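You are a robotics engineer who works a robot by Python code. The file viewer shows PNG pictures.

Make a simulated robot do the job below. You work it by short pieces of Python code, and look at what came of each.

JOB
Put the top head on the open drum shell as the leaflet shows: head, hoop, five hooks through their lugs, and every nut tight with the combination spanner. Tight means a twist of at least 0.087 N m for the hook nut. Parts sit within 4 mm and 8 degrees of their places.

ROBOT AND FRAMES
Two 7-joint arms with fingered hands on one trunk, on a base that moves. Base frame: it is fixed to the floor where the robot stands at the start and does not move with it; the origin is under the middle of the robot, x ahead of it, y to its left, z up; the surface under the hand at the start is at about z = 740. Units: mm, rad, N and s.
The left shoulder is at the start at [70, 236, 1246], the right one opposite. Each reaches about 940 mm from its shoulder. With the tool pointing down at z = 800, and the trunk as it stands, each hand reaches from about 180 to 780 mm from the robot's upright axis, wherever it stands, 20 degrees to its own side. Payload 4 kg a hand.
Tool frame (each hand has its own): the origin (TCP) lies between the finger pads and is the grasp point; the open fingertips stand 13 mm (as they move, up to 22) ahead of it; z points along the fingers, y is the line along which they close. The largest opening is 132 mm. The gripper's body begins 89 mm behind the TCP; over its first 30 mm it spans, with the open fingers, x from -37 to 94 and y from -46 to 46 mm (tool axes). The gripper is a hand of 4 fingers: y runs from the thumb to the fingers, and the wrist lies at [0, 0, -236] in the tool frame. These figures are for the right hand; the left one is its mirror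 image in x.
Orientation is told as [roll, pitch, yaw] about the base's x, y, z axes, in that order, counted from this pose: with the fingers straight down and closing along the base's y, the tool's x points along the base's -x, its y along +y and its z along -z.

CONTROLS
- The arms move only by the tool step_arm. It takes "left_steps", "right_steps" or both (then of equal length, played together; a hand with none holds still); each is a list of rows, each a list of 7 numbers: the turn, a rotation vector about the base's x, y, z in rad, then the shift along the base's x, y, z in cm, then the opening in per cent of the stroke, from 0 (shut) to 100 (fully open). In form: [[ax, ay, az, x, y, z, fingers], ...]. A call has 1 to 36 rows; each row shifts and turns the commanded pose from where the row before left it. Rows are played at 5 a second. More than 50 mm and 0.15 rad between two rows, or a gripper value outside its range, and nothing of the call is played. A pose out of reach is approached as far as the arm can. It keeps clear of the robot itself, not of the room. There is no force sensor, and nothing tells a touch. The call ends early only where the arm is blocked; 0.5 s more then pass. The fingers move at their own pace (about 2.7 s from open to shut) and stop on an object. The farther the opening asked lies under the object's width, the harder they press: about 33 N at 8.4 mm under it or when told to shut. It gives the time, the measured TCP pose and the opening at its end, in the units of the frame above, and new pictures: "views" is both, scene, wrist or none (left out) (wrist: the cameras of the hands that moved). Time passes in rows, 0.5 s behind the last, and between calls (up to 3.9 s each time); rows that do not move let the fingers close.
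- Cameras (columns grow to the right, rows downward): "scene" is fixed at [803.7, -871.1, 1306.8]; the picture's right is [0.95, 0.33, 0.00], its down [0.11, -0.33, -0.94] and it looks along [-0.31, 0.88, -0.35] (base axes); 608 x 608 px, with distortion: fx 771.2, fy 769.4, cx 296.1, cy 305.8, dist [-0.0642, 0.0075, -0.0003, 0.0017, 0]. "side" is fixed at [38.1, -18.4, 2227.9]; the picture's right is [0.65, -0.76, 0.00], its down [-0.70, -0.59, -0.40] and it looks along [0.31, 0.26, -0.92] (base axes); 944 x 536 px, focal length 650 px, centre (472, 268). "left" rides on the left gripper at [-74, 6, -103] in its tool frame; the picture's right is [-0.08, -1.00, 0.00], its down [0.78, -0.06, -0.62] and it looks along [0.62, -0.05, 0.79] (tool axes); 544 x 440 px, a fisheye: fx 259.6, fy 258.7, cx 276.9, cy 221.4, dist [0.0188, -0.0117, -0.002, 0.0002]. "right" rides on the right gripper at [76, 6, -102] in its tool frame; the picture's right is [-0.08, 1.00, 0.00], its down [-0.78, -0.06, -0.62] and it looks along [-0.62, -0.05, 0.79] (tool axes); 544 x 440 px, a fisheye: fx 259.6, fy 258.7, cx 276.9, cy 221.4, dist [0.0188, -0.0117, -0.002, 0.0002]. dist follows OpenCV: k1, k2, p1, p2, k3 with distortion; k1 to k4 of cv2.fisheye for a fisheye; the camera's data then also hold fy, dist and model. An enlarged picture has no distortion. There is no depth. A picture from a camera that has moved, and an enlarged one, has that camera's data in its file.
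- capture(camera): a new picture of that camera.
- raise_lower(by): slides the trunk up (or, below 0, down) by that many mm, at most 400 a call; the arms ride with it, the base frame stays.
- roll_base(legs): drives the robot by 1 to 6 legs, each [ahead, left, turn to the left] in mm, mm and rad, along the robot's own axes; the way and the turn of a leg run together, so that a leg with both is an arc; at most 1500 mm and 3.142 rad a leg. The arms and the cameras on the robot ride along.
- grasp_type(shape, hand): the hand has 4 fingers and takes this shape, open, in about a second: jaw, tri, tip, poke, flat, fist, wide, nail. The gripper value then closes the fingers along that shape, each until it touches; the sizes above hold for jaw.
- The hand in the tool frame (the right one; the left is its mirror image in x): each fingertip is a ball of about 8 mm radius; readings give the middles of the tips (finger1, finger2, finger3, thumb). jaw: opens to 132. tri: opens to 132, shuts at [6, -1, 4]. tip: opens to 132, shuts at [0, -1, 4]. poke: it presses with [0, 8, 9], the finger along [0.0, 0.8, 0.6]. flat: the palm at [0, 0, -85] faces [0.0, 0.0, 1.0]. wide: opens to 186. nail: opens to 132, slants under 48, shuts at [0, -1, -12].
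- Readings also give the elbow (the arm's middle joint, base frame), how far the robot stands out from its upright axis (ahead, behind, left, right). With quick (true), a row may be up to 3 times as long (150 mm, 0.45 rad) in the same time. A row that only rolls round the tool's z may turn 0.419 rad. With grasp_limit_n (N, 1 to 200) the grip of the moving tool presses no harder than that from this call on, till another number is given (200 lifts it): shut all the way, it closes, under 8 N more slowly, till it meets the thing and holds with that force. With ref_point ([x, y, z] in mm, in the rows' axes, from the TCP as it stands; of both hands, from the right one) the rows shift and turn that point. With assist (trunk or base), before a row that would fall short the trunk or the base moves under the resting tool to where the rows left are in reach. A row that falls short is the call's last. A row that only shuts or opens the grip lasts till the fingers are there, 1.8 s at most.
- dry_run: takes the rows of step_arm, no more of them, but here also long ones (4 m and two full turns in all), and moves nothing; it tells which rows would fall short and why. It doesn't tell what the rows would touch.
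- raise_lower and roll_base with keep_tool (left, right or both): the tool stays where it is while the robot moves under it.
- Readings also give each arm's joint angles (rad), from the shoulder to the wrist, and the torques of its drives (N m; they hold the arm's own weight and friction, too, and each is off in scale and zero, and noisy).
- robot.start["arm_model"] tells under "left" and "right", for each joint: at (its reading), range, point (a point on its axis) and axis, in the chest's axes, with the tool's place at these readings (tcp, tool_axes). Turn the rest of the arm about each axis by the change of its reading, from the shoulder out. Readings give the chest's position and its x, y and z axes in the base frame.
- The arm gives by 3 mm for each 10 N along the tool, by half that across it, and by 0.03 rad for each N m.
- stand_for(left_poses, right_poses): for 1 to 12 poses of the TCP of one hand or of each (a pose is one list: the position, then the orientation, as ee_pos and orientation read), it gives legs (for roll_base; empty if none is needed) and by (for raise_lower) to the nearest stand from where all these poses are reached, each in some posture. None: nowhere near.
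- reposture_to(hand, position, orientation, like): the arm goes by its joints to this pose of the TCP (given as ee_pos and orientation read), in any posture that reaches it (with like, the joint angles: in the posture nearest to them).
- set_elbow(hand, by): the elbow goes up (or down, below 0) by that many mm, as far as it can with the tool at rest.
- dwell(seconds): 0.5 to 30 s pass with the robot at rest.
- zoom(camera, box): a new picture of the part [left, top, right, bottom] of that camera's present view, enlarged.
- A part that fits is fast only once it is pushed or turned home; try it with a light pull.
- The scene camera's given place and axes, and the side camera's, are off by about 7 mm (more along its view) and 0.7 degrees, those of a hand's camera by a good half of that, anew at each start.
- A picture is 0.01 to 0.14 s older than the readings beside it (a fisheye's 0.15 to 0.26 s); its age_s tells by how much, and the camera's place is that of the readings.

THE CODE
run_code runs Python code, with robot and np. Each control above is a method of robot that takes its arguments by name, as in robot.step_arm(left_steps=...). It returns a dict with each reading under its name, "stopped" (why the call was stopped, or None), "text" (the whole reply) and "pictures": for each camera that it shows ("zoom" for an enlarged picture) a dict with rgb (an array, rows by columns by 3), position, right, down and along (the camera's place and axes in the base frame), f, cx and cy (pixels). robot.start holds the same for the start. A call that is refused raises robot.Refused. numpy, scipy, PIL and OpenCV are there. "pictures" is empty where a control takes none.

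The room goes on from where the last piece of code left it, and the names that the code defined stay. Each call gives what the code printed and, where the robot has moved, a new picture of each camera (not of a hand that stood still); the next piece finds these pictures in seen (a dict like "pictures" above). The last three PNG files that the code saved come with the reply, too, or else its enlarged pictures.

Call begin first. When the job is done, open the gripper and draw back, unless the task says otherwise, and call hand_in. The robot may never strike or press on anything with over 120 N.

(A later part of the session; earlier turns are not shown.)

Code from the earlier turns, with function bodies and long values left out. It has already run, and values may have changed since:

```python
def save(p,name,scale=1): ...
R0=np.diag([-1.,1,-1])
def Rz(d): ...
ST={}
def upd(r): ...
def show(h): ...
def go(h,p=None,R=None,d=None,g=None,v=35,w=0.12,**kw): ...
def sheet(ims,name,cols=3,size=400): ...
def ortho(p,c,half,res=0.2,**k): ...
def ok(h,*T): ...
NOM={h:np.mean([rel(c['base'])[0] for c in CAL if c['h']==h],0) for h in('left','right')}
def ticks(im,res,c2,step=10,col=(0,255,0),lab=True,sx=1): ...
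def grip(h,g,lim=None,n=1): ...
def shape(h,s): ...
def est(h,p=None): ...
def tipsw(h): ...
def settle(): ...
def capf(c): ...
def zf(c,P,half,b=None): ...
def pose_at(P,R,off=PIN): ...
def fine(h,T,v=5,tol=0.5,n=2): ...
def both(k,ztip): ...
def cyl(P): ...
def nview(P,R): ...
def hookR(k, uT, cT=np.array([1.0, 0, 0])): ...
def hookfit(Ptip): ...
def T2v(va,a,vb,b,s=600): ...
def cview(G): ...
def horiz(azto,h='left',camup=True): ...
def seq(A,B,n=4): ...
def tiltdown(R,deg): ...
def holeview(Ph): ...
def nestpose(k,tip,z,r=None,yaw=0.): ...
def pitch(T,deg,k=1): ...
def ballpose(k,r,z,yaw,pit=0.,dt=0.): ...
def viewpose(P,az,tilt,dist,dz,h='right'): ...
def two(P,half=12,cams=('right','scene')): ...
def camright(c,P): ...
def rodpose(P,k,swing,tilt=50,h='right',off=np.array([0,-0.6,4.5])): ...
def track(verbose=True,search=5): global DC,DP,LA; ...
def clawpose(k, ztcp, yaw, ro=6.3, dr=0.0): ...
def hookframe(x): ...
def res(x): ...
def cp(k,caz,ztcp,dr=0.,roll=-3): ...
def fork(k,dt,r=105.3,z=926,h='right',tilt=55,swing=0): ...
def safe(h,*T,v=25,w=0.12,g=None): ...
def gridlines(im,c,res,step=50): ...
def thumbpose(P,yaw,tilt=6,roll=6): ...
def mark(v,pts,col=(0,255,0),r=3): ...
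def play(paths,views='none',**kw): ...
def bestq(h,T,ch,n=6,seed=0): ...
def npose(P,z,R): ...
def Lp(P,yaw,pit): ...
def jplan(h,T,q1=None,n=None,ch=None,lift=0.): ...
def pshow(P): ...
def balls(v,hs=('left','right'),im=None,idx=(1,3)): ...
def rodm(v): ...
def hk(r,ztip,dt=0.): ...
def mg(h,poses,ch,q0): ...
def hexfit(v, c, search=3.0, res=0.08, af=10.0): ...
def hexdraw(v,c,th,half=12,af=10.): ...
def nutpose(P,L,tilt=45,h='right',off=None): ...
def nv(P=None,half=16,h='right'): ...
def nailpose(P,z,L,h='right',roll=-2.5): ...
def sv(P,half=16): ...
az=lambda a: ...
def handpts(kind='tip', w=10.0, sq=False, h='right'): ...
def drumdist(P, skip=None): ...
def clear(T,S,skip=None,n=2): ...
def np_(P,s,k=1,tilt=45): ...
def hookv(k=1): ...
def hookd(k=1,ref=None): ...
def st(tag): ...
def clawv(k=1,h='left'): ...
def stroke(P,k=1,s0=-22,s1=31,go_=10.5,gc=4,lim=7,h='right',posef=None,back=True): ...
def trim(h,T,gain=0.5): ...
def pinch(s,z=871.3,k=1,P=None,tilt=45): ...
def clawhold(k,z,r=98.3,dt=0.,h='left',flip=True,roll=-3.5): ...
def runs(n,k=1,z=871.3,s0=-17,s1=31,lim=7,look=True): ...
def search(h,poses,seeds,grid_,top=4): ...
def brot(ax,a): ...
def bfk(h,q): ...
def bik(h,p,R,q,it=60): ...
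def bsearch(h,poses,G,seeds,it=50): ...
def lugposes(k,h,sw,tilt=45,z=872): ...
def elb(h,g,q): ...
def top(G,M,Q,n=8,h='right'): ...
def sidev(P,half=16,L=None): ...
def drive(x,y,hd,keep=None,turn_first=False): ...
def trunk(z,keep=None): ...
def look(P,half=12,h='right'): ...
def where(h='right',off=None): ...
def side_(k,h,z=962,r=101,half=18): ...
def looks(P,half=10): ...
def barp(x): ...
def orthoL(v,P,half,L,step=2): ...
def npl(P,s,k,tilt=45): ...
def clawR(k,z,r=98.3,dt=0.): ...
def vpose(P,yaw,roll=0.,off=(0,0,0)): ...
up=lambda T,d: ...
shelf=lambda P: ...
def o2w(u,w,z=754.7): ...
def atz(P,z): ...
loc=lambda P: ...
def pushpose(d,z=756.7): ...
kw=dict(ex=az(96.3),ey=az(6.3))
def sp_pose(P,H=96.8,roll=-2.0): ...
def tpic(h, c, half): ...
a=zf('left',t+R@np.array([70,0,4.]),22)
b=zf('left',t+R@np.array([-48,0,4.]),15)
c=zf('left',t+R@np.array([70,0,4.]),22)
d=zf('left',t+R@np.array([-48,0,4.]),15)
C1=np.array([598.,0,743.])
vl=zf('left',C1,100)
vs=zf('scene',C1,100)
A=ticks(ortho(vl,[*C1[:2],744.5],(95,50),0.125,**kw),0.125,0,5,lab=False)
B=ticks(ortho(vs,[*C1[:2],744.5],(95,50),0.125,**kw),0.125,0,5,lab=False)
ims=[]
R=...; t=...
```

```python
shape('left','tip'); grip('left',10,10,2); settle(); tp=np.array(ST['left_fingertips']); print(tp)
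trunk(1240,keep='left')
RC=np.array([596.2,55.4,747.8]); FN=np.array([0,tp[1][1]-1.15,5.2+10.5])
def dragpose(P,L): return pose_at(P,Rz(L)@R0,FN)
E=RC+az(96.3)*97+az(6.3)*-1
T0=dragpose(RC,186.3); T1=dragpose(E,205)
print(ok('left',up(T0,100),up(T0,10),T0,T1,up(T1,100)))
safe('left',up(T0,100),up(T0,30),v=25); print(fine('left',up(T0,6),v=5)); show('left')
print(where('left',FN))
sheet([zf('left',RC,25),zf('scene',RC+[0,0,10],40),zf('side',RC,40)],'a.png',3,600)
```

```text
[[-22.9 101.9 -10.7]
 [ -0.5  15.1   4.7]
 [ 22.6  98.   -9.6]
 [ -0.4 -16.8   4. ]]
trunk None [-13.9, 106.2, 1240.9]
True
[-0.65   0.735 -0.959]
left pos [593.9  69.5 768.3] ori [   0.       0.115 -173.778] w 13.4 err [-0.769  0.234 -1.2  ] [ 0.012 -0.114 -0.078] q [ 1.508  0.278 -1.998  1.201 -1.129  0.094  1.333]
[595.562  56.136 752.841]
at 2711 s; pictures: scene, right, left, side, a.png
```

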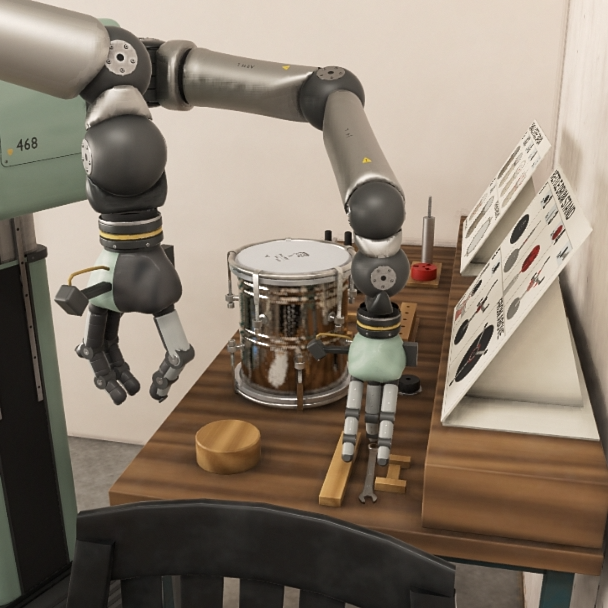

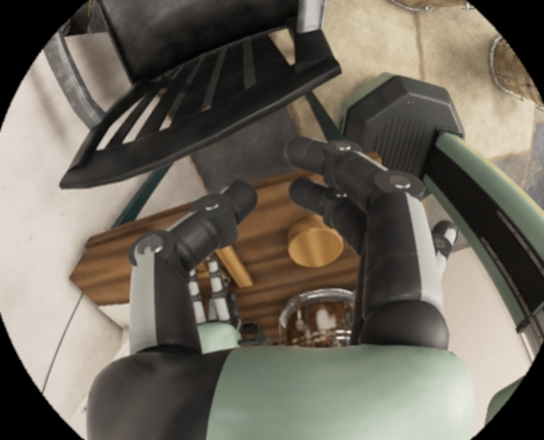

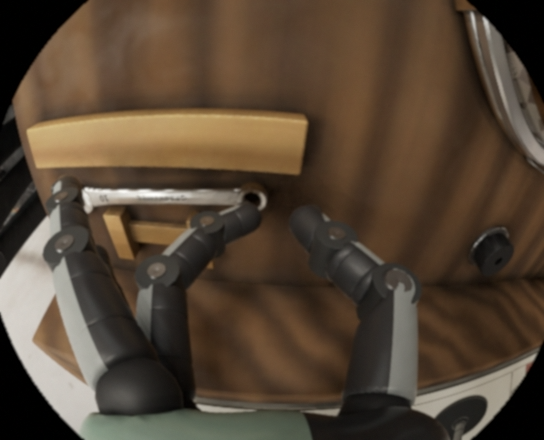

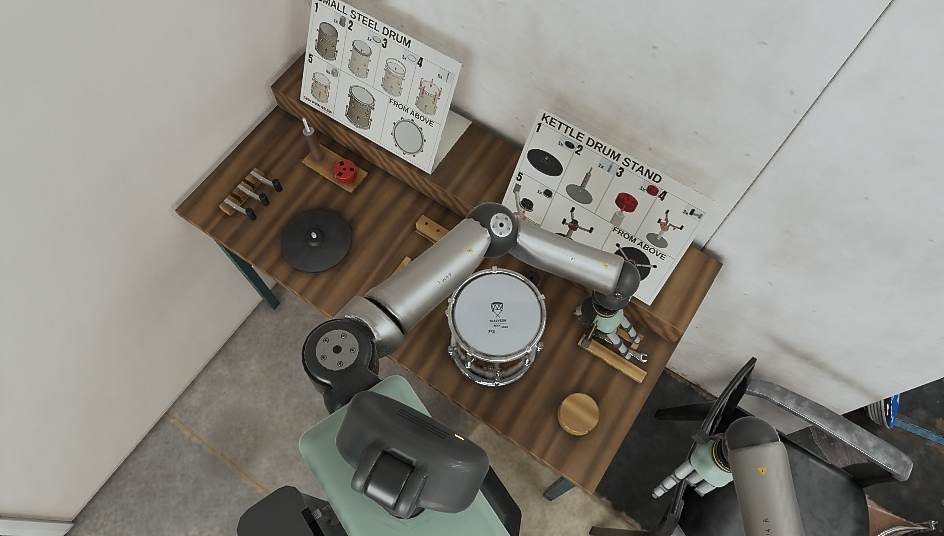

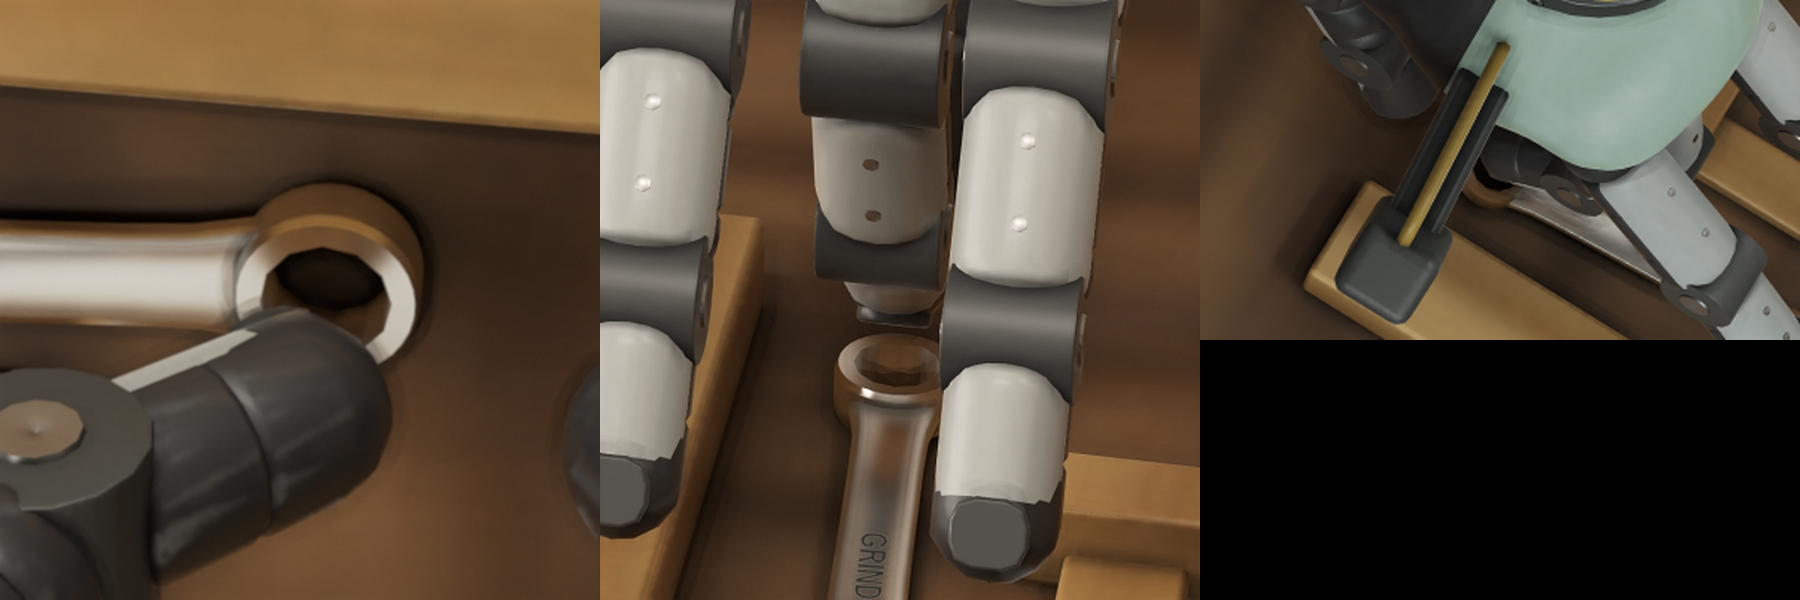

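```python
go('left',*up(T0,-1.8),v=1.5); settle(); print(where('left',FN)); show('left')
ims=[zf('left',RC,25),zf('scene',RC+[0,0,5],25)]
def dpath(s): return up(dragpose(RC+(E-RC)*s/97,186.3+18.7*np.clip((s-20)/77,0,1)),-1.8)
go('left',*dpath(20),v=2); settle(); print(where('left',FN)); show('left')
ims+=[zf('left',RC+[0,10,0],40),zf('scene',RC+[0,-30,0],70)]
sheet(ims,'a.png',2,600)
```

```text
[595.362  56.286 744.191]
left pos [593.3  70.8 760.1] ori [   0.       0.115 -173.778] w 13.4 err [-1.369  1.534 -1.6  ] [ 0.012 -0.114 -0.078] q [ 1.492  0.272 -2.002  1.185 -1.119  0.089  1.325]
[594.762  75.186 745.291]
left pos [592.9  89.2 759.9] ori [   0.       0.115 -173.778] w 13.5 err [ 0.63   0.078 -1.8  ] [ 0.012 -0.114 -0.078] q [ 1.497  0.323 -2.016  1.236 -1.101  0.079  1.323]
at 2716 s; pictures: scene, left, side, a.png
```

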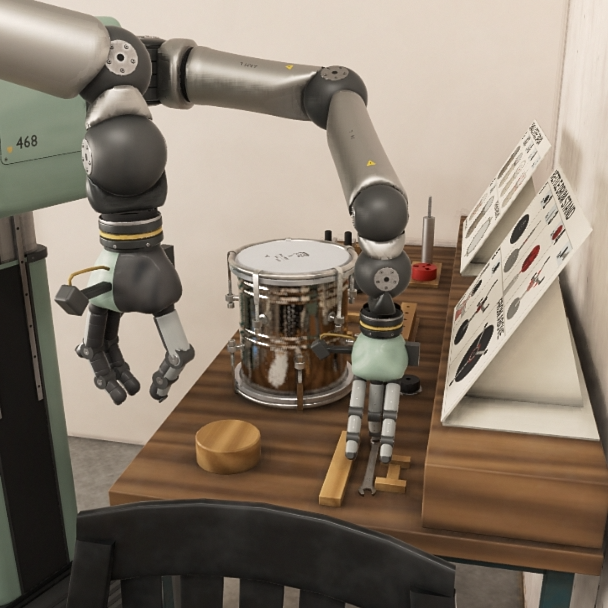

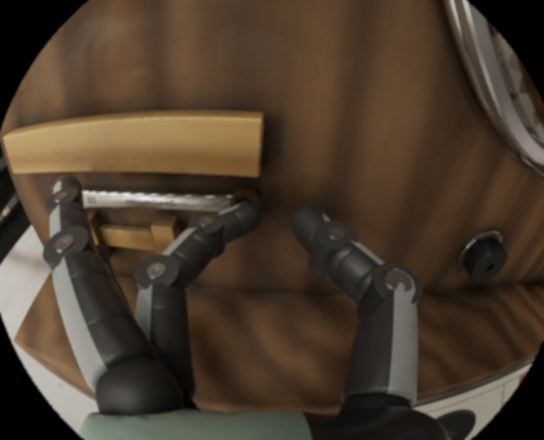

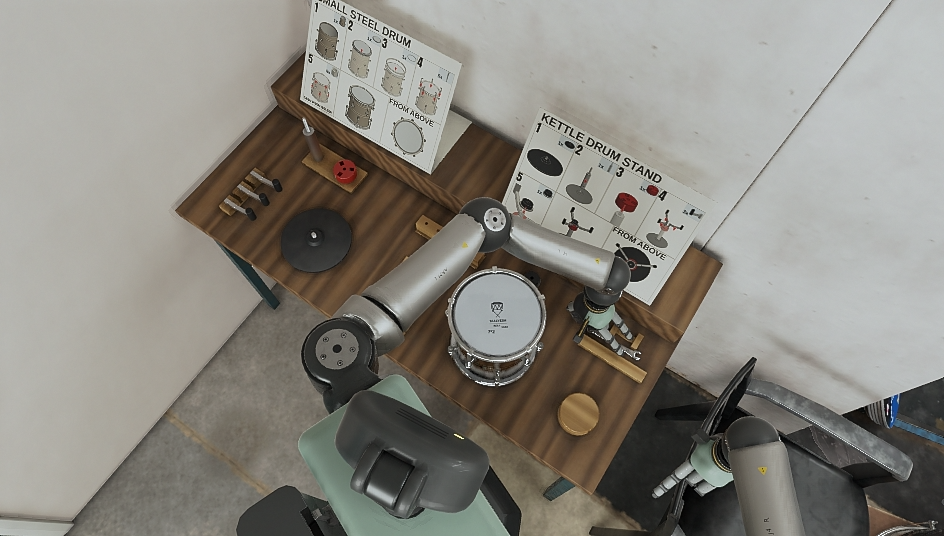

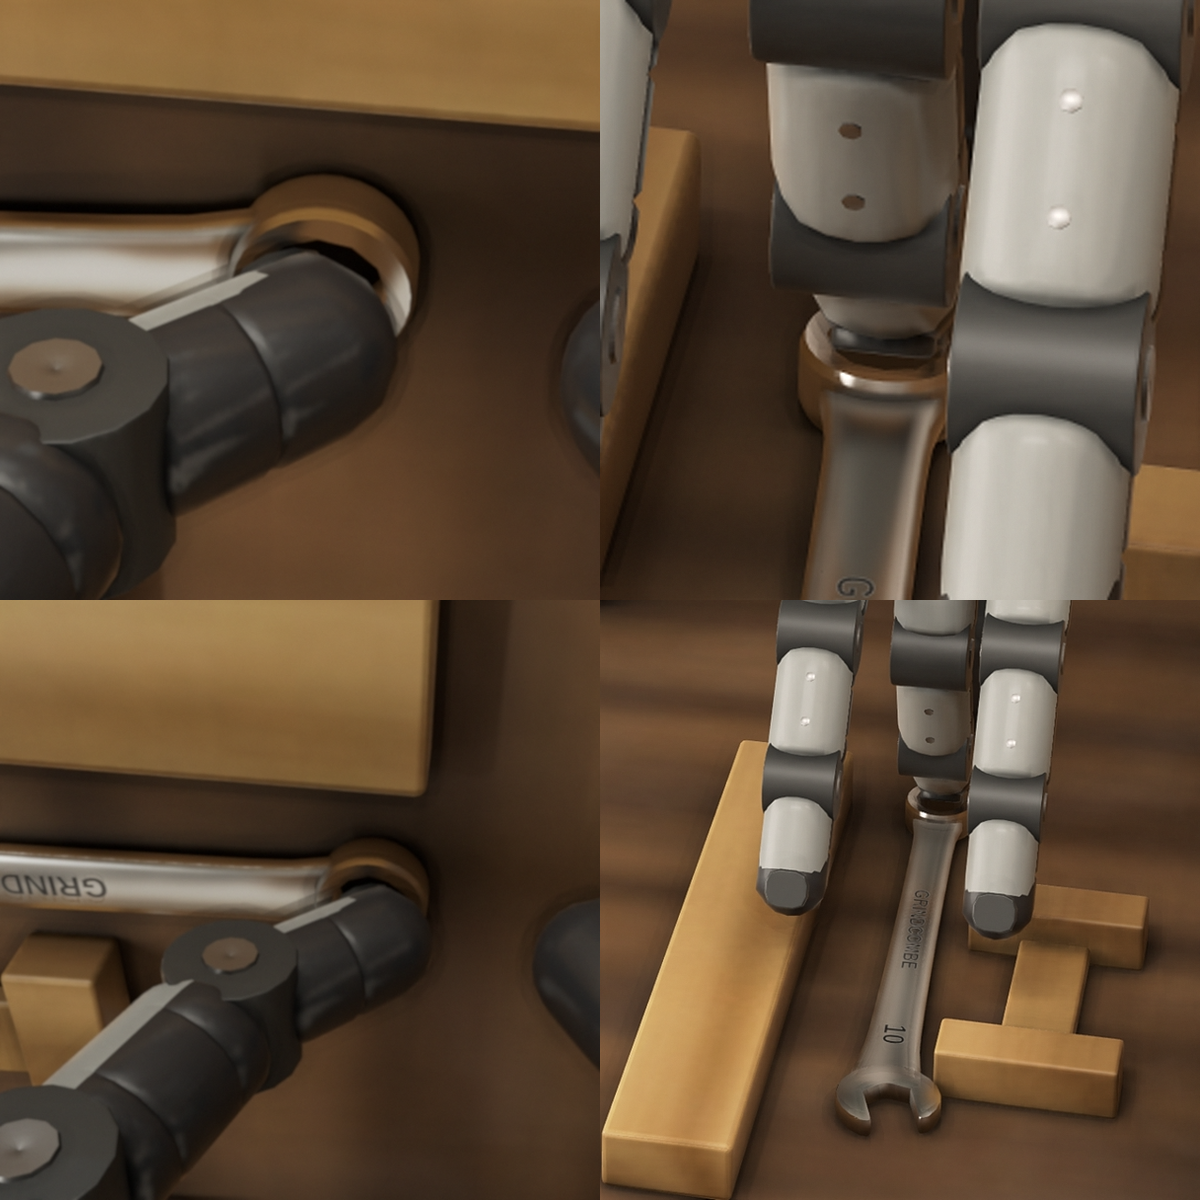

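```python
play({'left':[dpath(s) for s in np.arange(22.5,97.1,2.5)]+[dpath(97)]}); settle(); print(where('left',FN))
go('left',d=-az(96.3)*1.0,v=1); go('left',d=[0,0,15],v=3); go('left',d=[0,-15,50],v=15)
safe('left',(np.array([592.,60,850]),Rz(150)@R0),(np.array([592.,75,860]),Rz(96.3)@R0),v=25)
shape('left','nail'); grip('left',14,10,2)
C2=np.array([590.,92,743.])
vl=zf('left',C2,100); vs=zf('scene',C2,100)
A=ticks(ortho(vl,[*C2[:2],745.3],(95,40),0.125,**kw),0.125,0,5,lab=False); B=ticks(ortho(vs,[*C2[:2],745.3],(95,40),0.125,**kw),0.125,0,5,lab=False)
save(np.vstack([A,B]),'a.png'); track()
```

```text
[586.547 149.983 745.31 ]
drum [416.257 228.877   0.535] change [ 0.    -0.01   0.002] res 0.07 [0.79, 0.87, 0.92]
at 2735 s; pictures: scene, left, side, a.png
```

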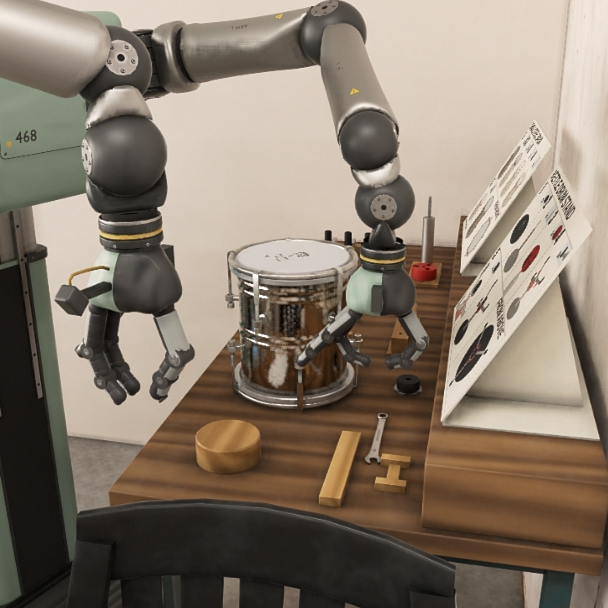

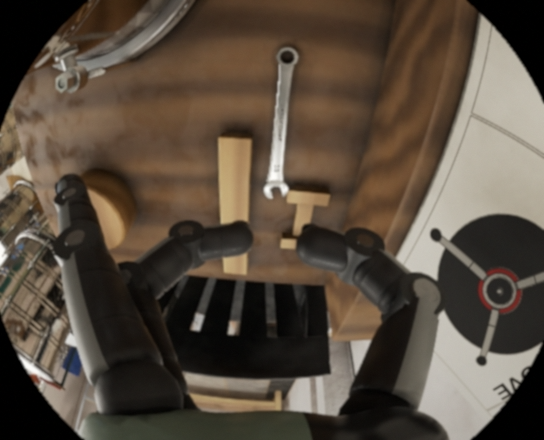

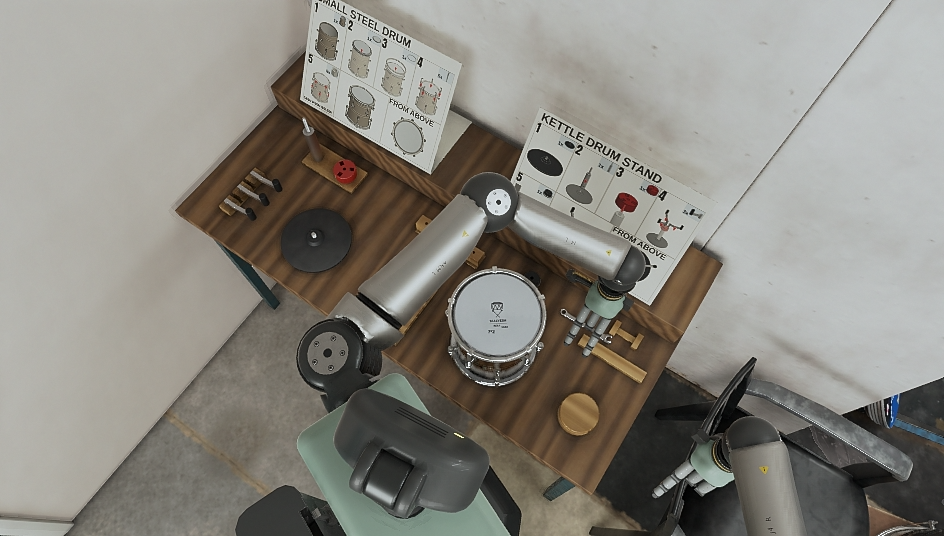

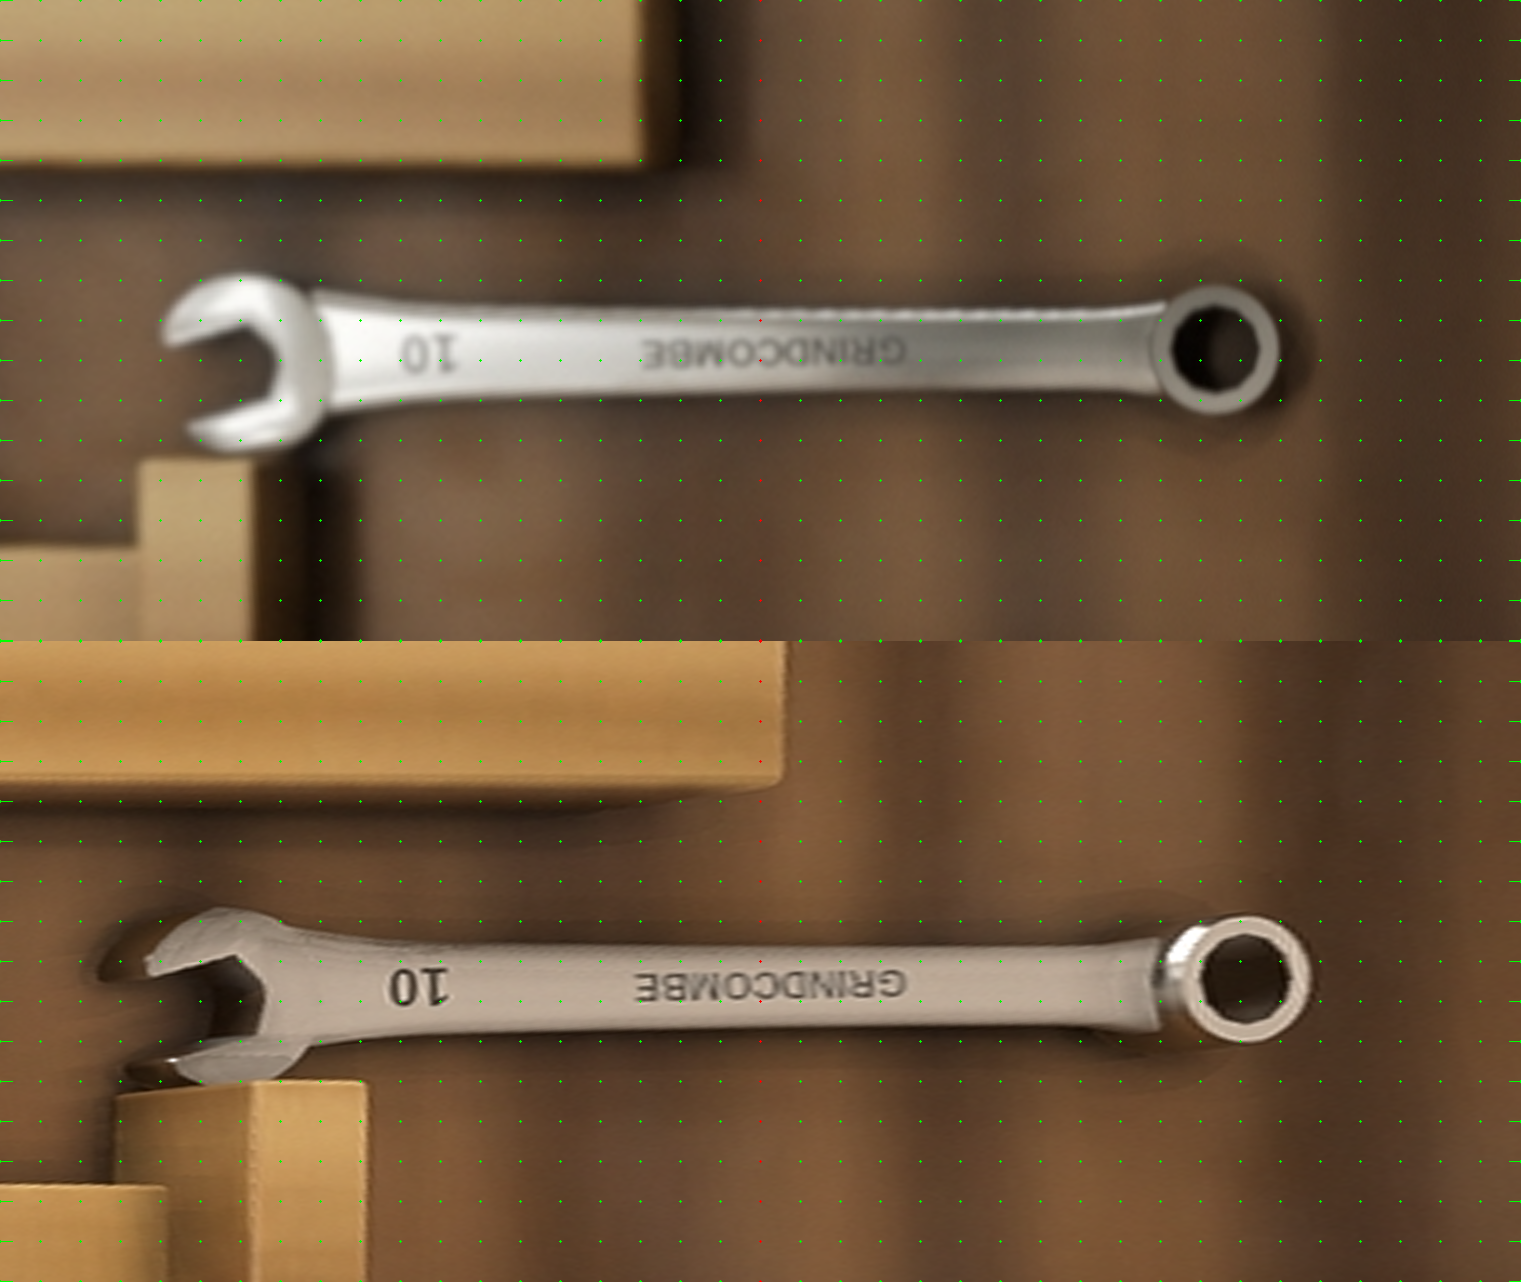

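```python
PN=C2+az(6.3)*4.0+az(96.3)*0.5
T=nailpose(PN,738.0,96.5,'left'); tp=np.array(ST['left_fingertips']); print(T[0]+tp@T[1].T)
safe('left',up(T,60),up(T,25),v=20); print(fine('left',up(T,7),v=4))
v=zf('left',PN,35)
ims=[zf('scene',PN+[0,0,10],40),v,ticks(ortho(v,[*PN[:2],745.3],30,0.1,**kw),0.1,0,2,lab=False)]
print(tipsw('left')-PN)
sheet(ims,'a.png',3,600)
```

```text
[[490.06  103.849 753.304]
 [575.633  90.651 749.857]
 [494.954  58.713 754.516]
 [611.97   94.388 749.664]]
[-0.184 -0.825 -1.249]
[[-104.064   10.777   15.397]
 [ -18.556   -2.965   12.512]
 [ -99.46   -34.385   16.789]
 [  17.804    0.546   12.526]]
at 2741 s; pictures: scene, left, side, a.png
```

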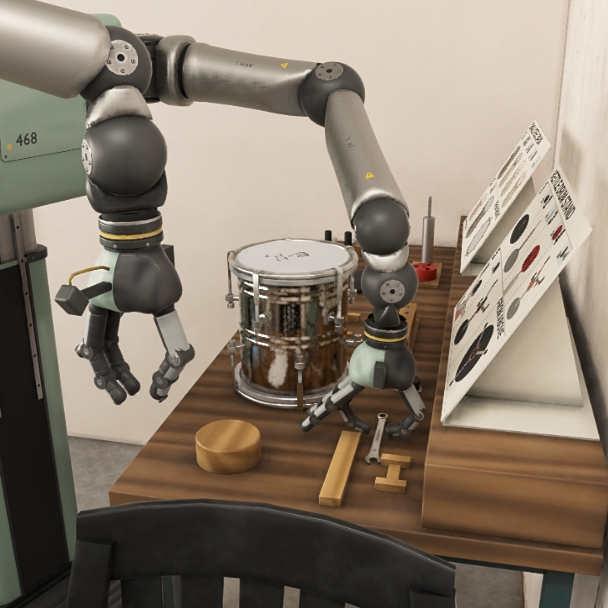

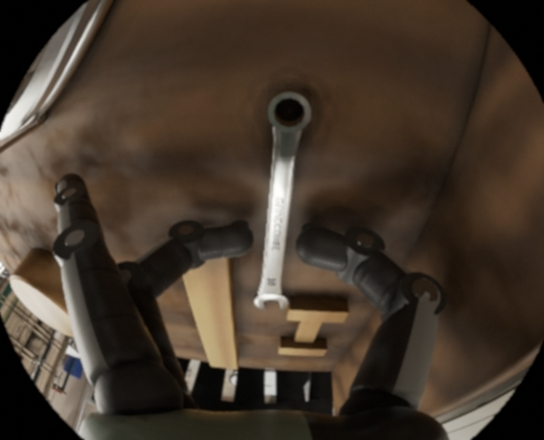

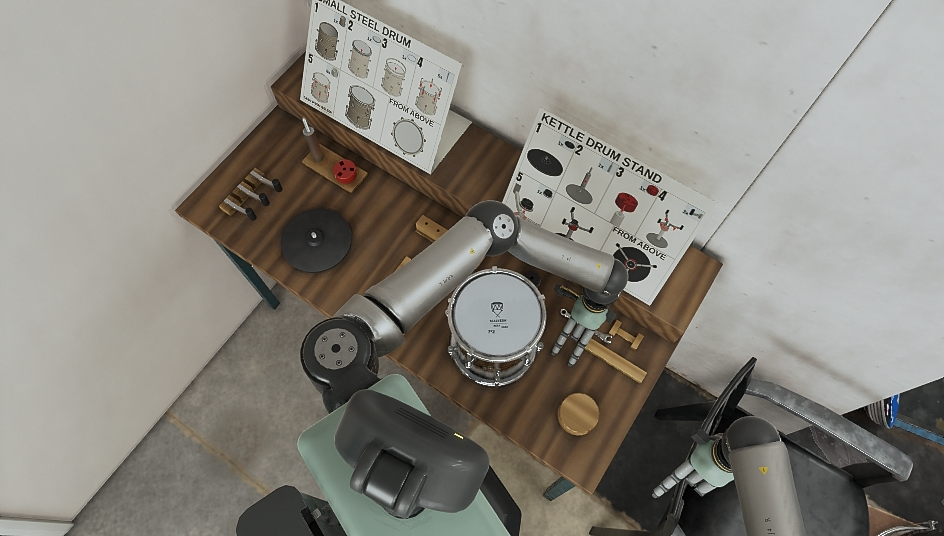

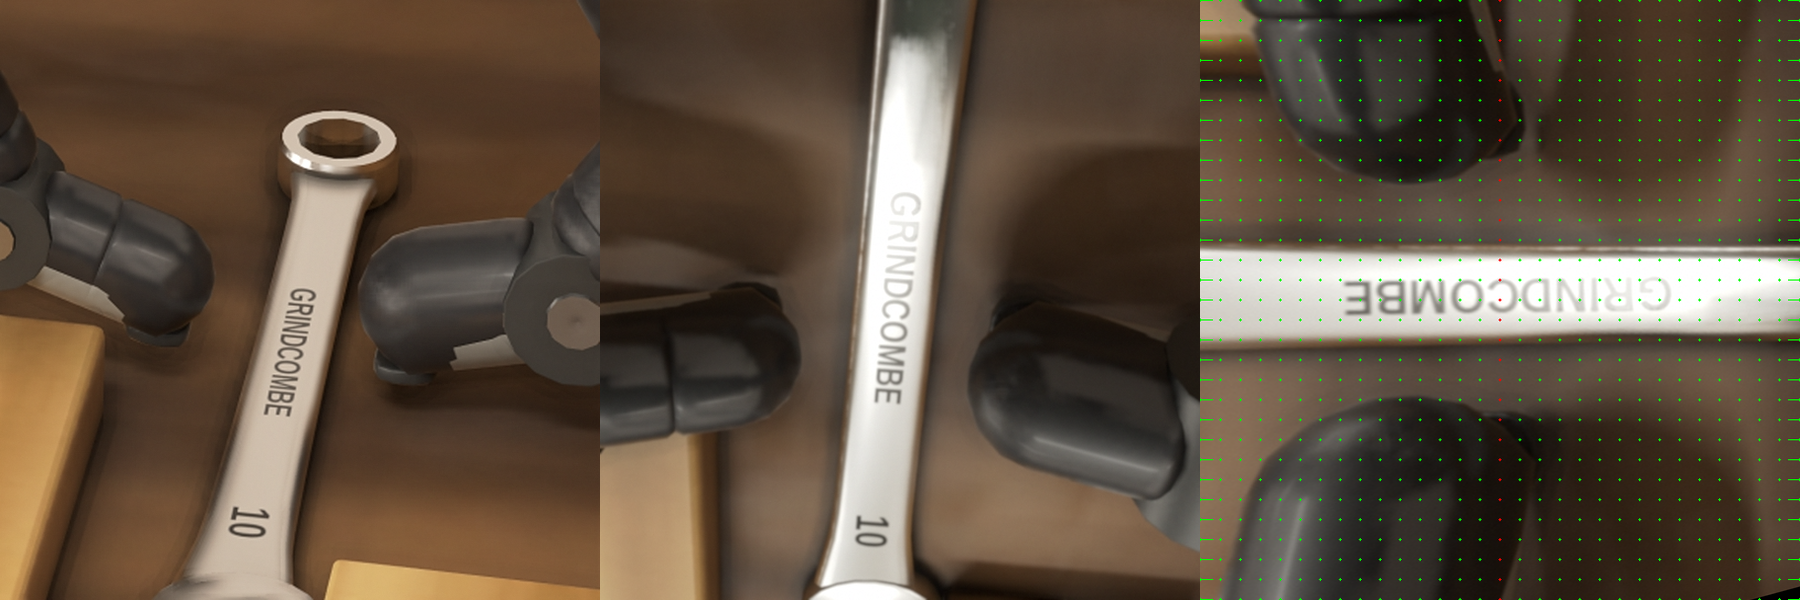

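```python
PN=PN+az(96.3)*1.5
T=nailpose(PN,738.6,96.5,'left'); go('left',*T,v=1.5); settle(); print(tipsw('left')[[1,3]]-PN); show('left')
ims=[zf('scene',PN+[0,0,3],25)]
grip('left',0,5,3); settle(); print(ST['left_grip_width'],ST['left_fingertips']); print(tipsw('left')[[1,3]]-PN)
ims.append(zf('scene',PN+[0,0,3],25))
go('left',d=[0,0,6],v=2); settle(); print(ST['left_grip_width'],ST['left_fingertips']); print(tipsw('left')[[1,3]]-PN)
ims+=[zf('scene',PN+[0,0,9],25),zf('scene',PN+[0,0,9],70)]
sheet(ims,'a.png',2,600)
```

```text
[[-18.091  -2.256   6.162]
 [ 18.269   1.255   6.176]]
left pos [593.1  94.5 738. ] ori [ 2.177  0.229 96.142] w 19.4 err [ 0.665  0.224 -0.6  ] [-0.192 -0.346 -0.357] q [ 1.51   0.272 -2.168  1.176 -0.977  0.202 -0.223]
4.6 [[-23.0, 90.1, -2.8], [0.4, 9.4, -11.1], [22.9, 89.4, -3.5], [0.5, -13.0, -13.5]]
[[-10.799  -1.4     7.507]
 [ 11.565   0.978   8.807]]
3.8 [[-23.3, 84.4, 1.3], [0.4, 9.4, -11.1], [23.3, 84.2, 0.4], [0.0, -12.8, -11.9]]
[[-10.557  -1.498  12.73 ]
 [ 11.487   1.276  12.641]]
at 2747 s; pictures: scene, left, side, a.png
```

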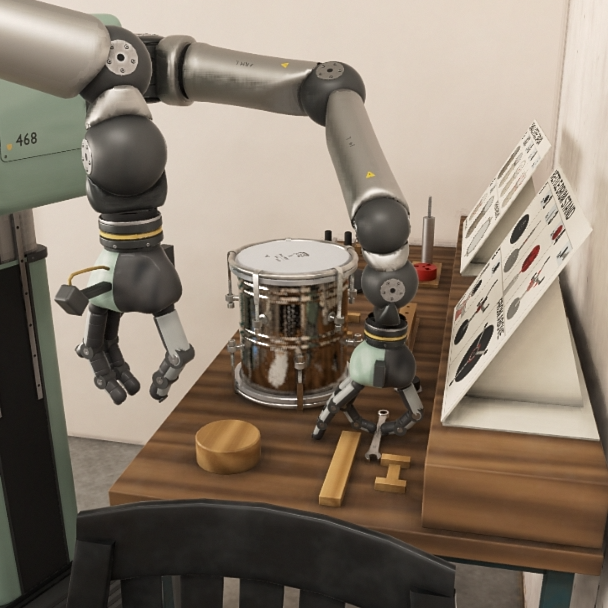

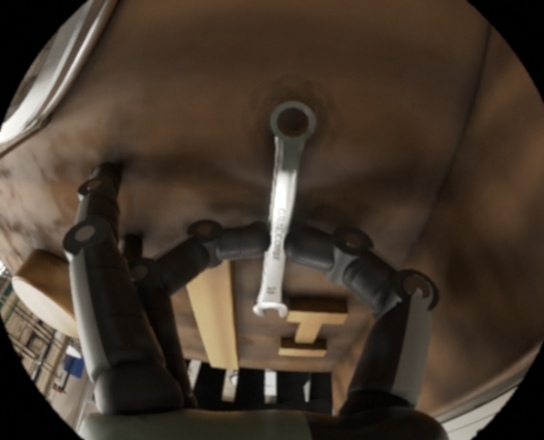

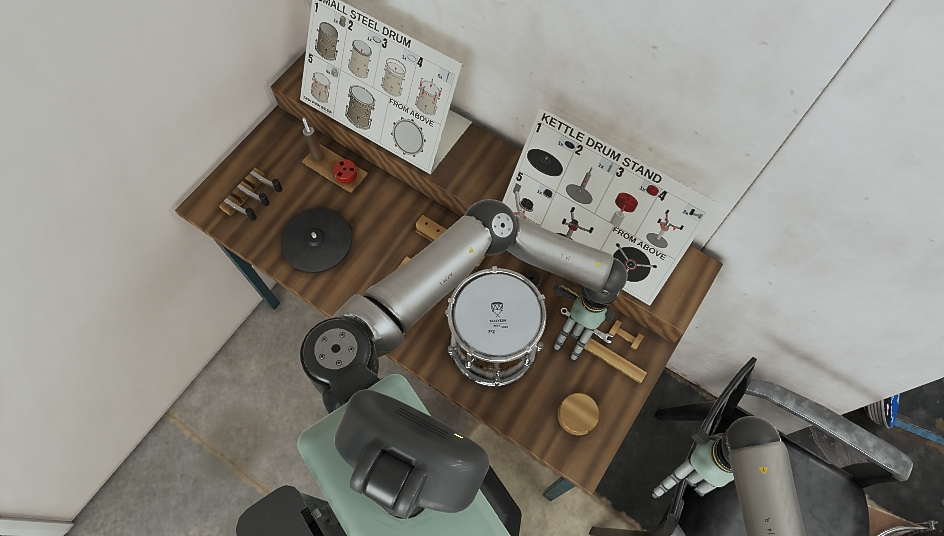

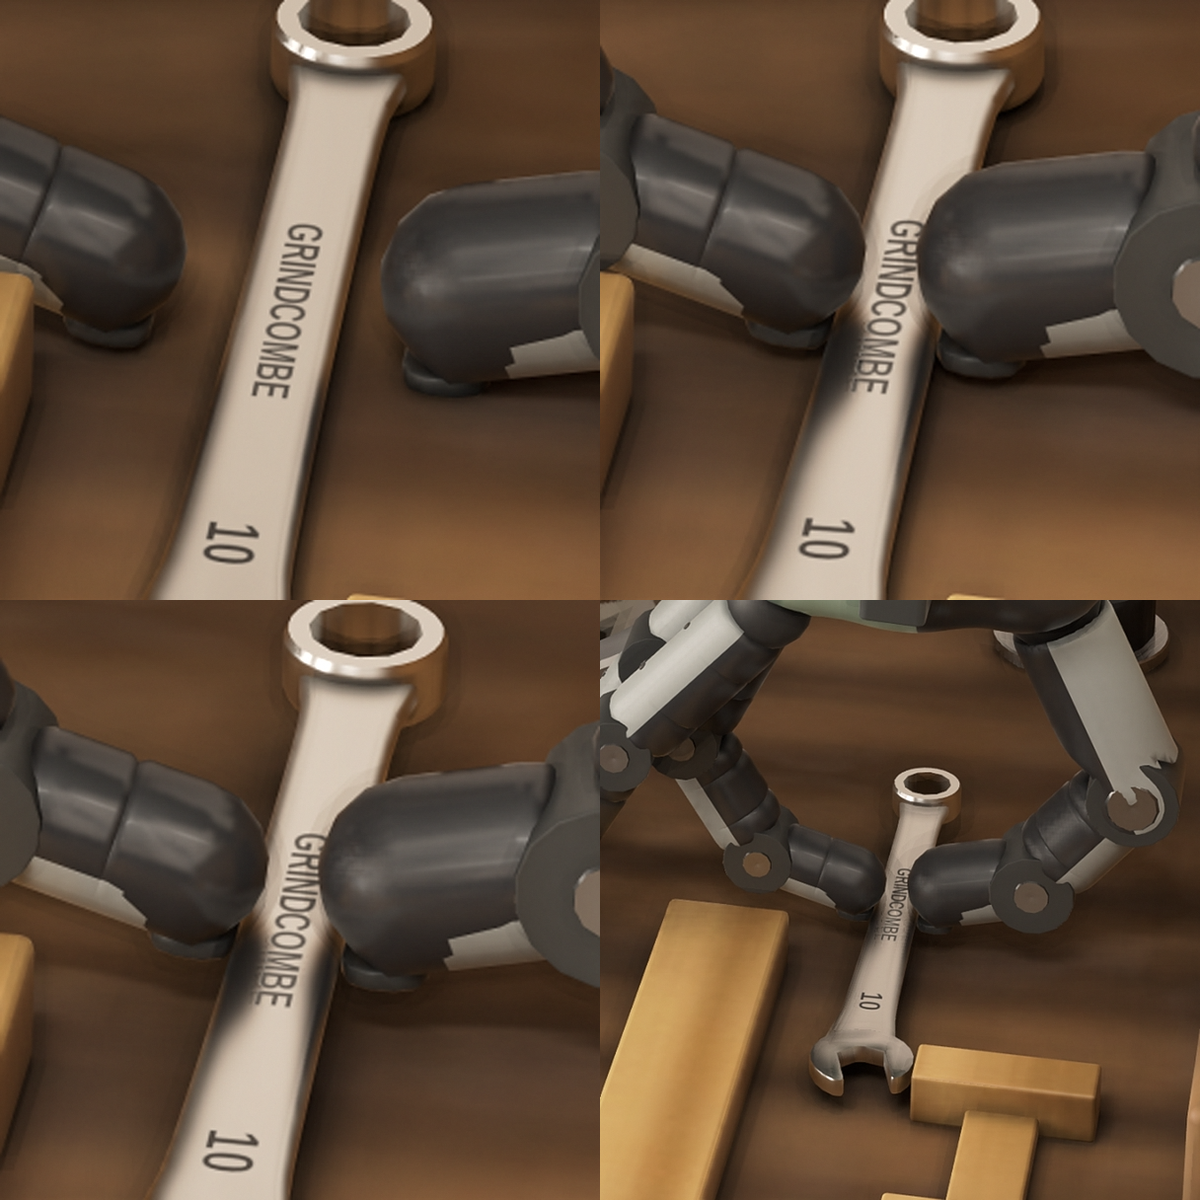

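```python
go('left',d=[-3,0,6],v=2); settle(); t,R=est('left')
def obs():
    t,R=est('left'); return [zf('scene',t+[0,0,3],70),zf('scene',t+[0,0,3],22)]
ims=obs(); print(ST['left_grip_width'],ST['left_fingertips'])
upd(robot.dwell(seconds=8)); ims+=obs(); print(ST['left_grip_width'],ST['left_fingertips'])
upd(robot.dwell(seconds=12)); ims+=obs(); print(ST['left_grip_width'],ST['left_fingertips'])
sheet(ims[0::2]+ims[1::2],'a.png',3,600)
```

```text
3.8 [[-23.2, 84.5, 1.4], [0.4, 9.4, -11.1], [22.4, 83.3, 1.2], [0.0, -12.8, -11.9]]
3.8 [[-23.2, 84.5, 1.4], [0.4, 9.4, -11.1], [22.4, 83.3, 1.2], [0.0, -12.8, -11.9]]
4.1 [[-22.9, 82.7, 2.0], [0.4, 9.4, -11.1], [22.4, 83.3, 1.2], [0.0, -12.8, -11.9]]
at 2769 s; pictures: scene, left, side, a.png
```

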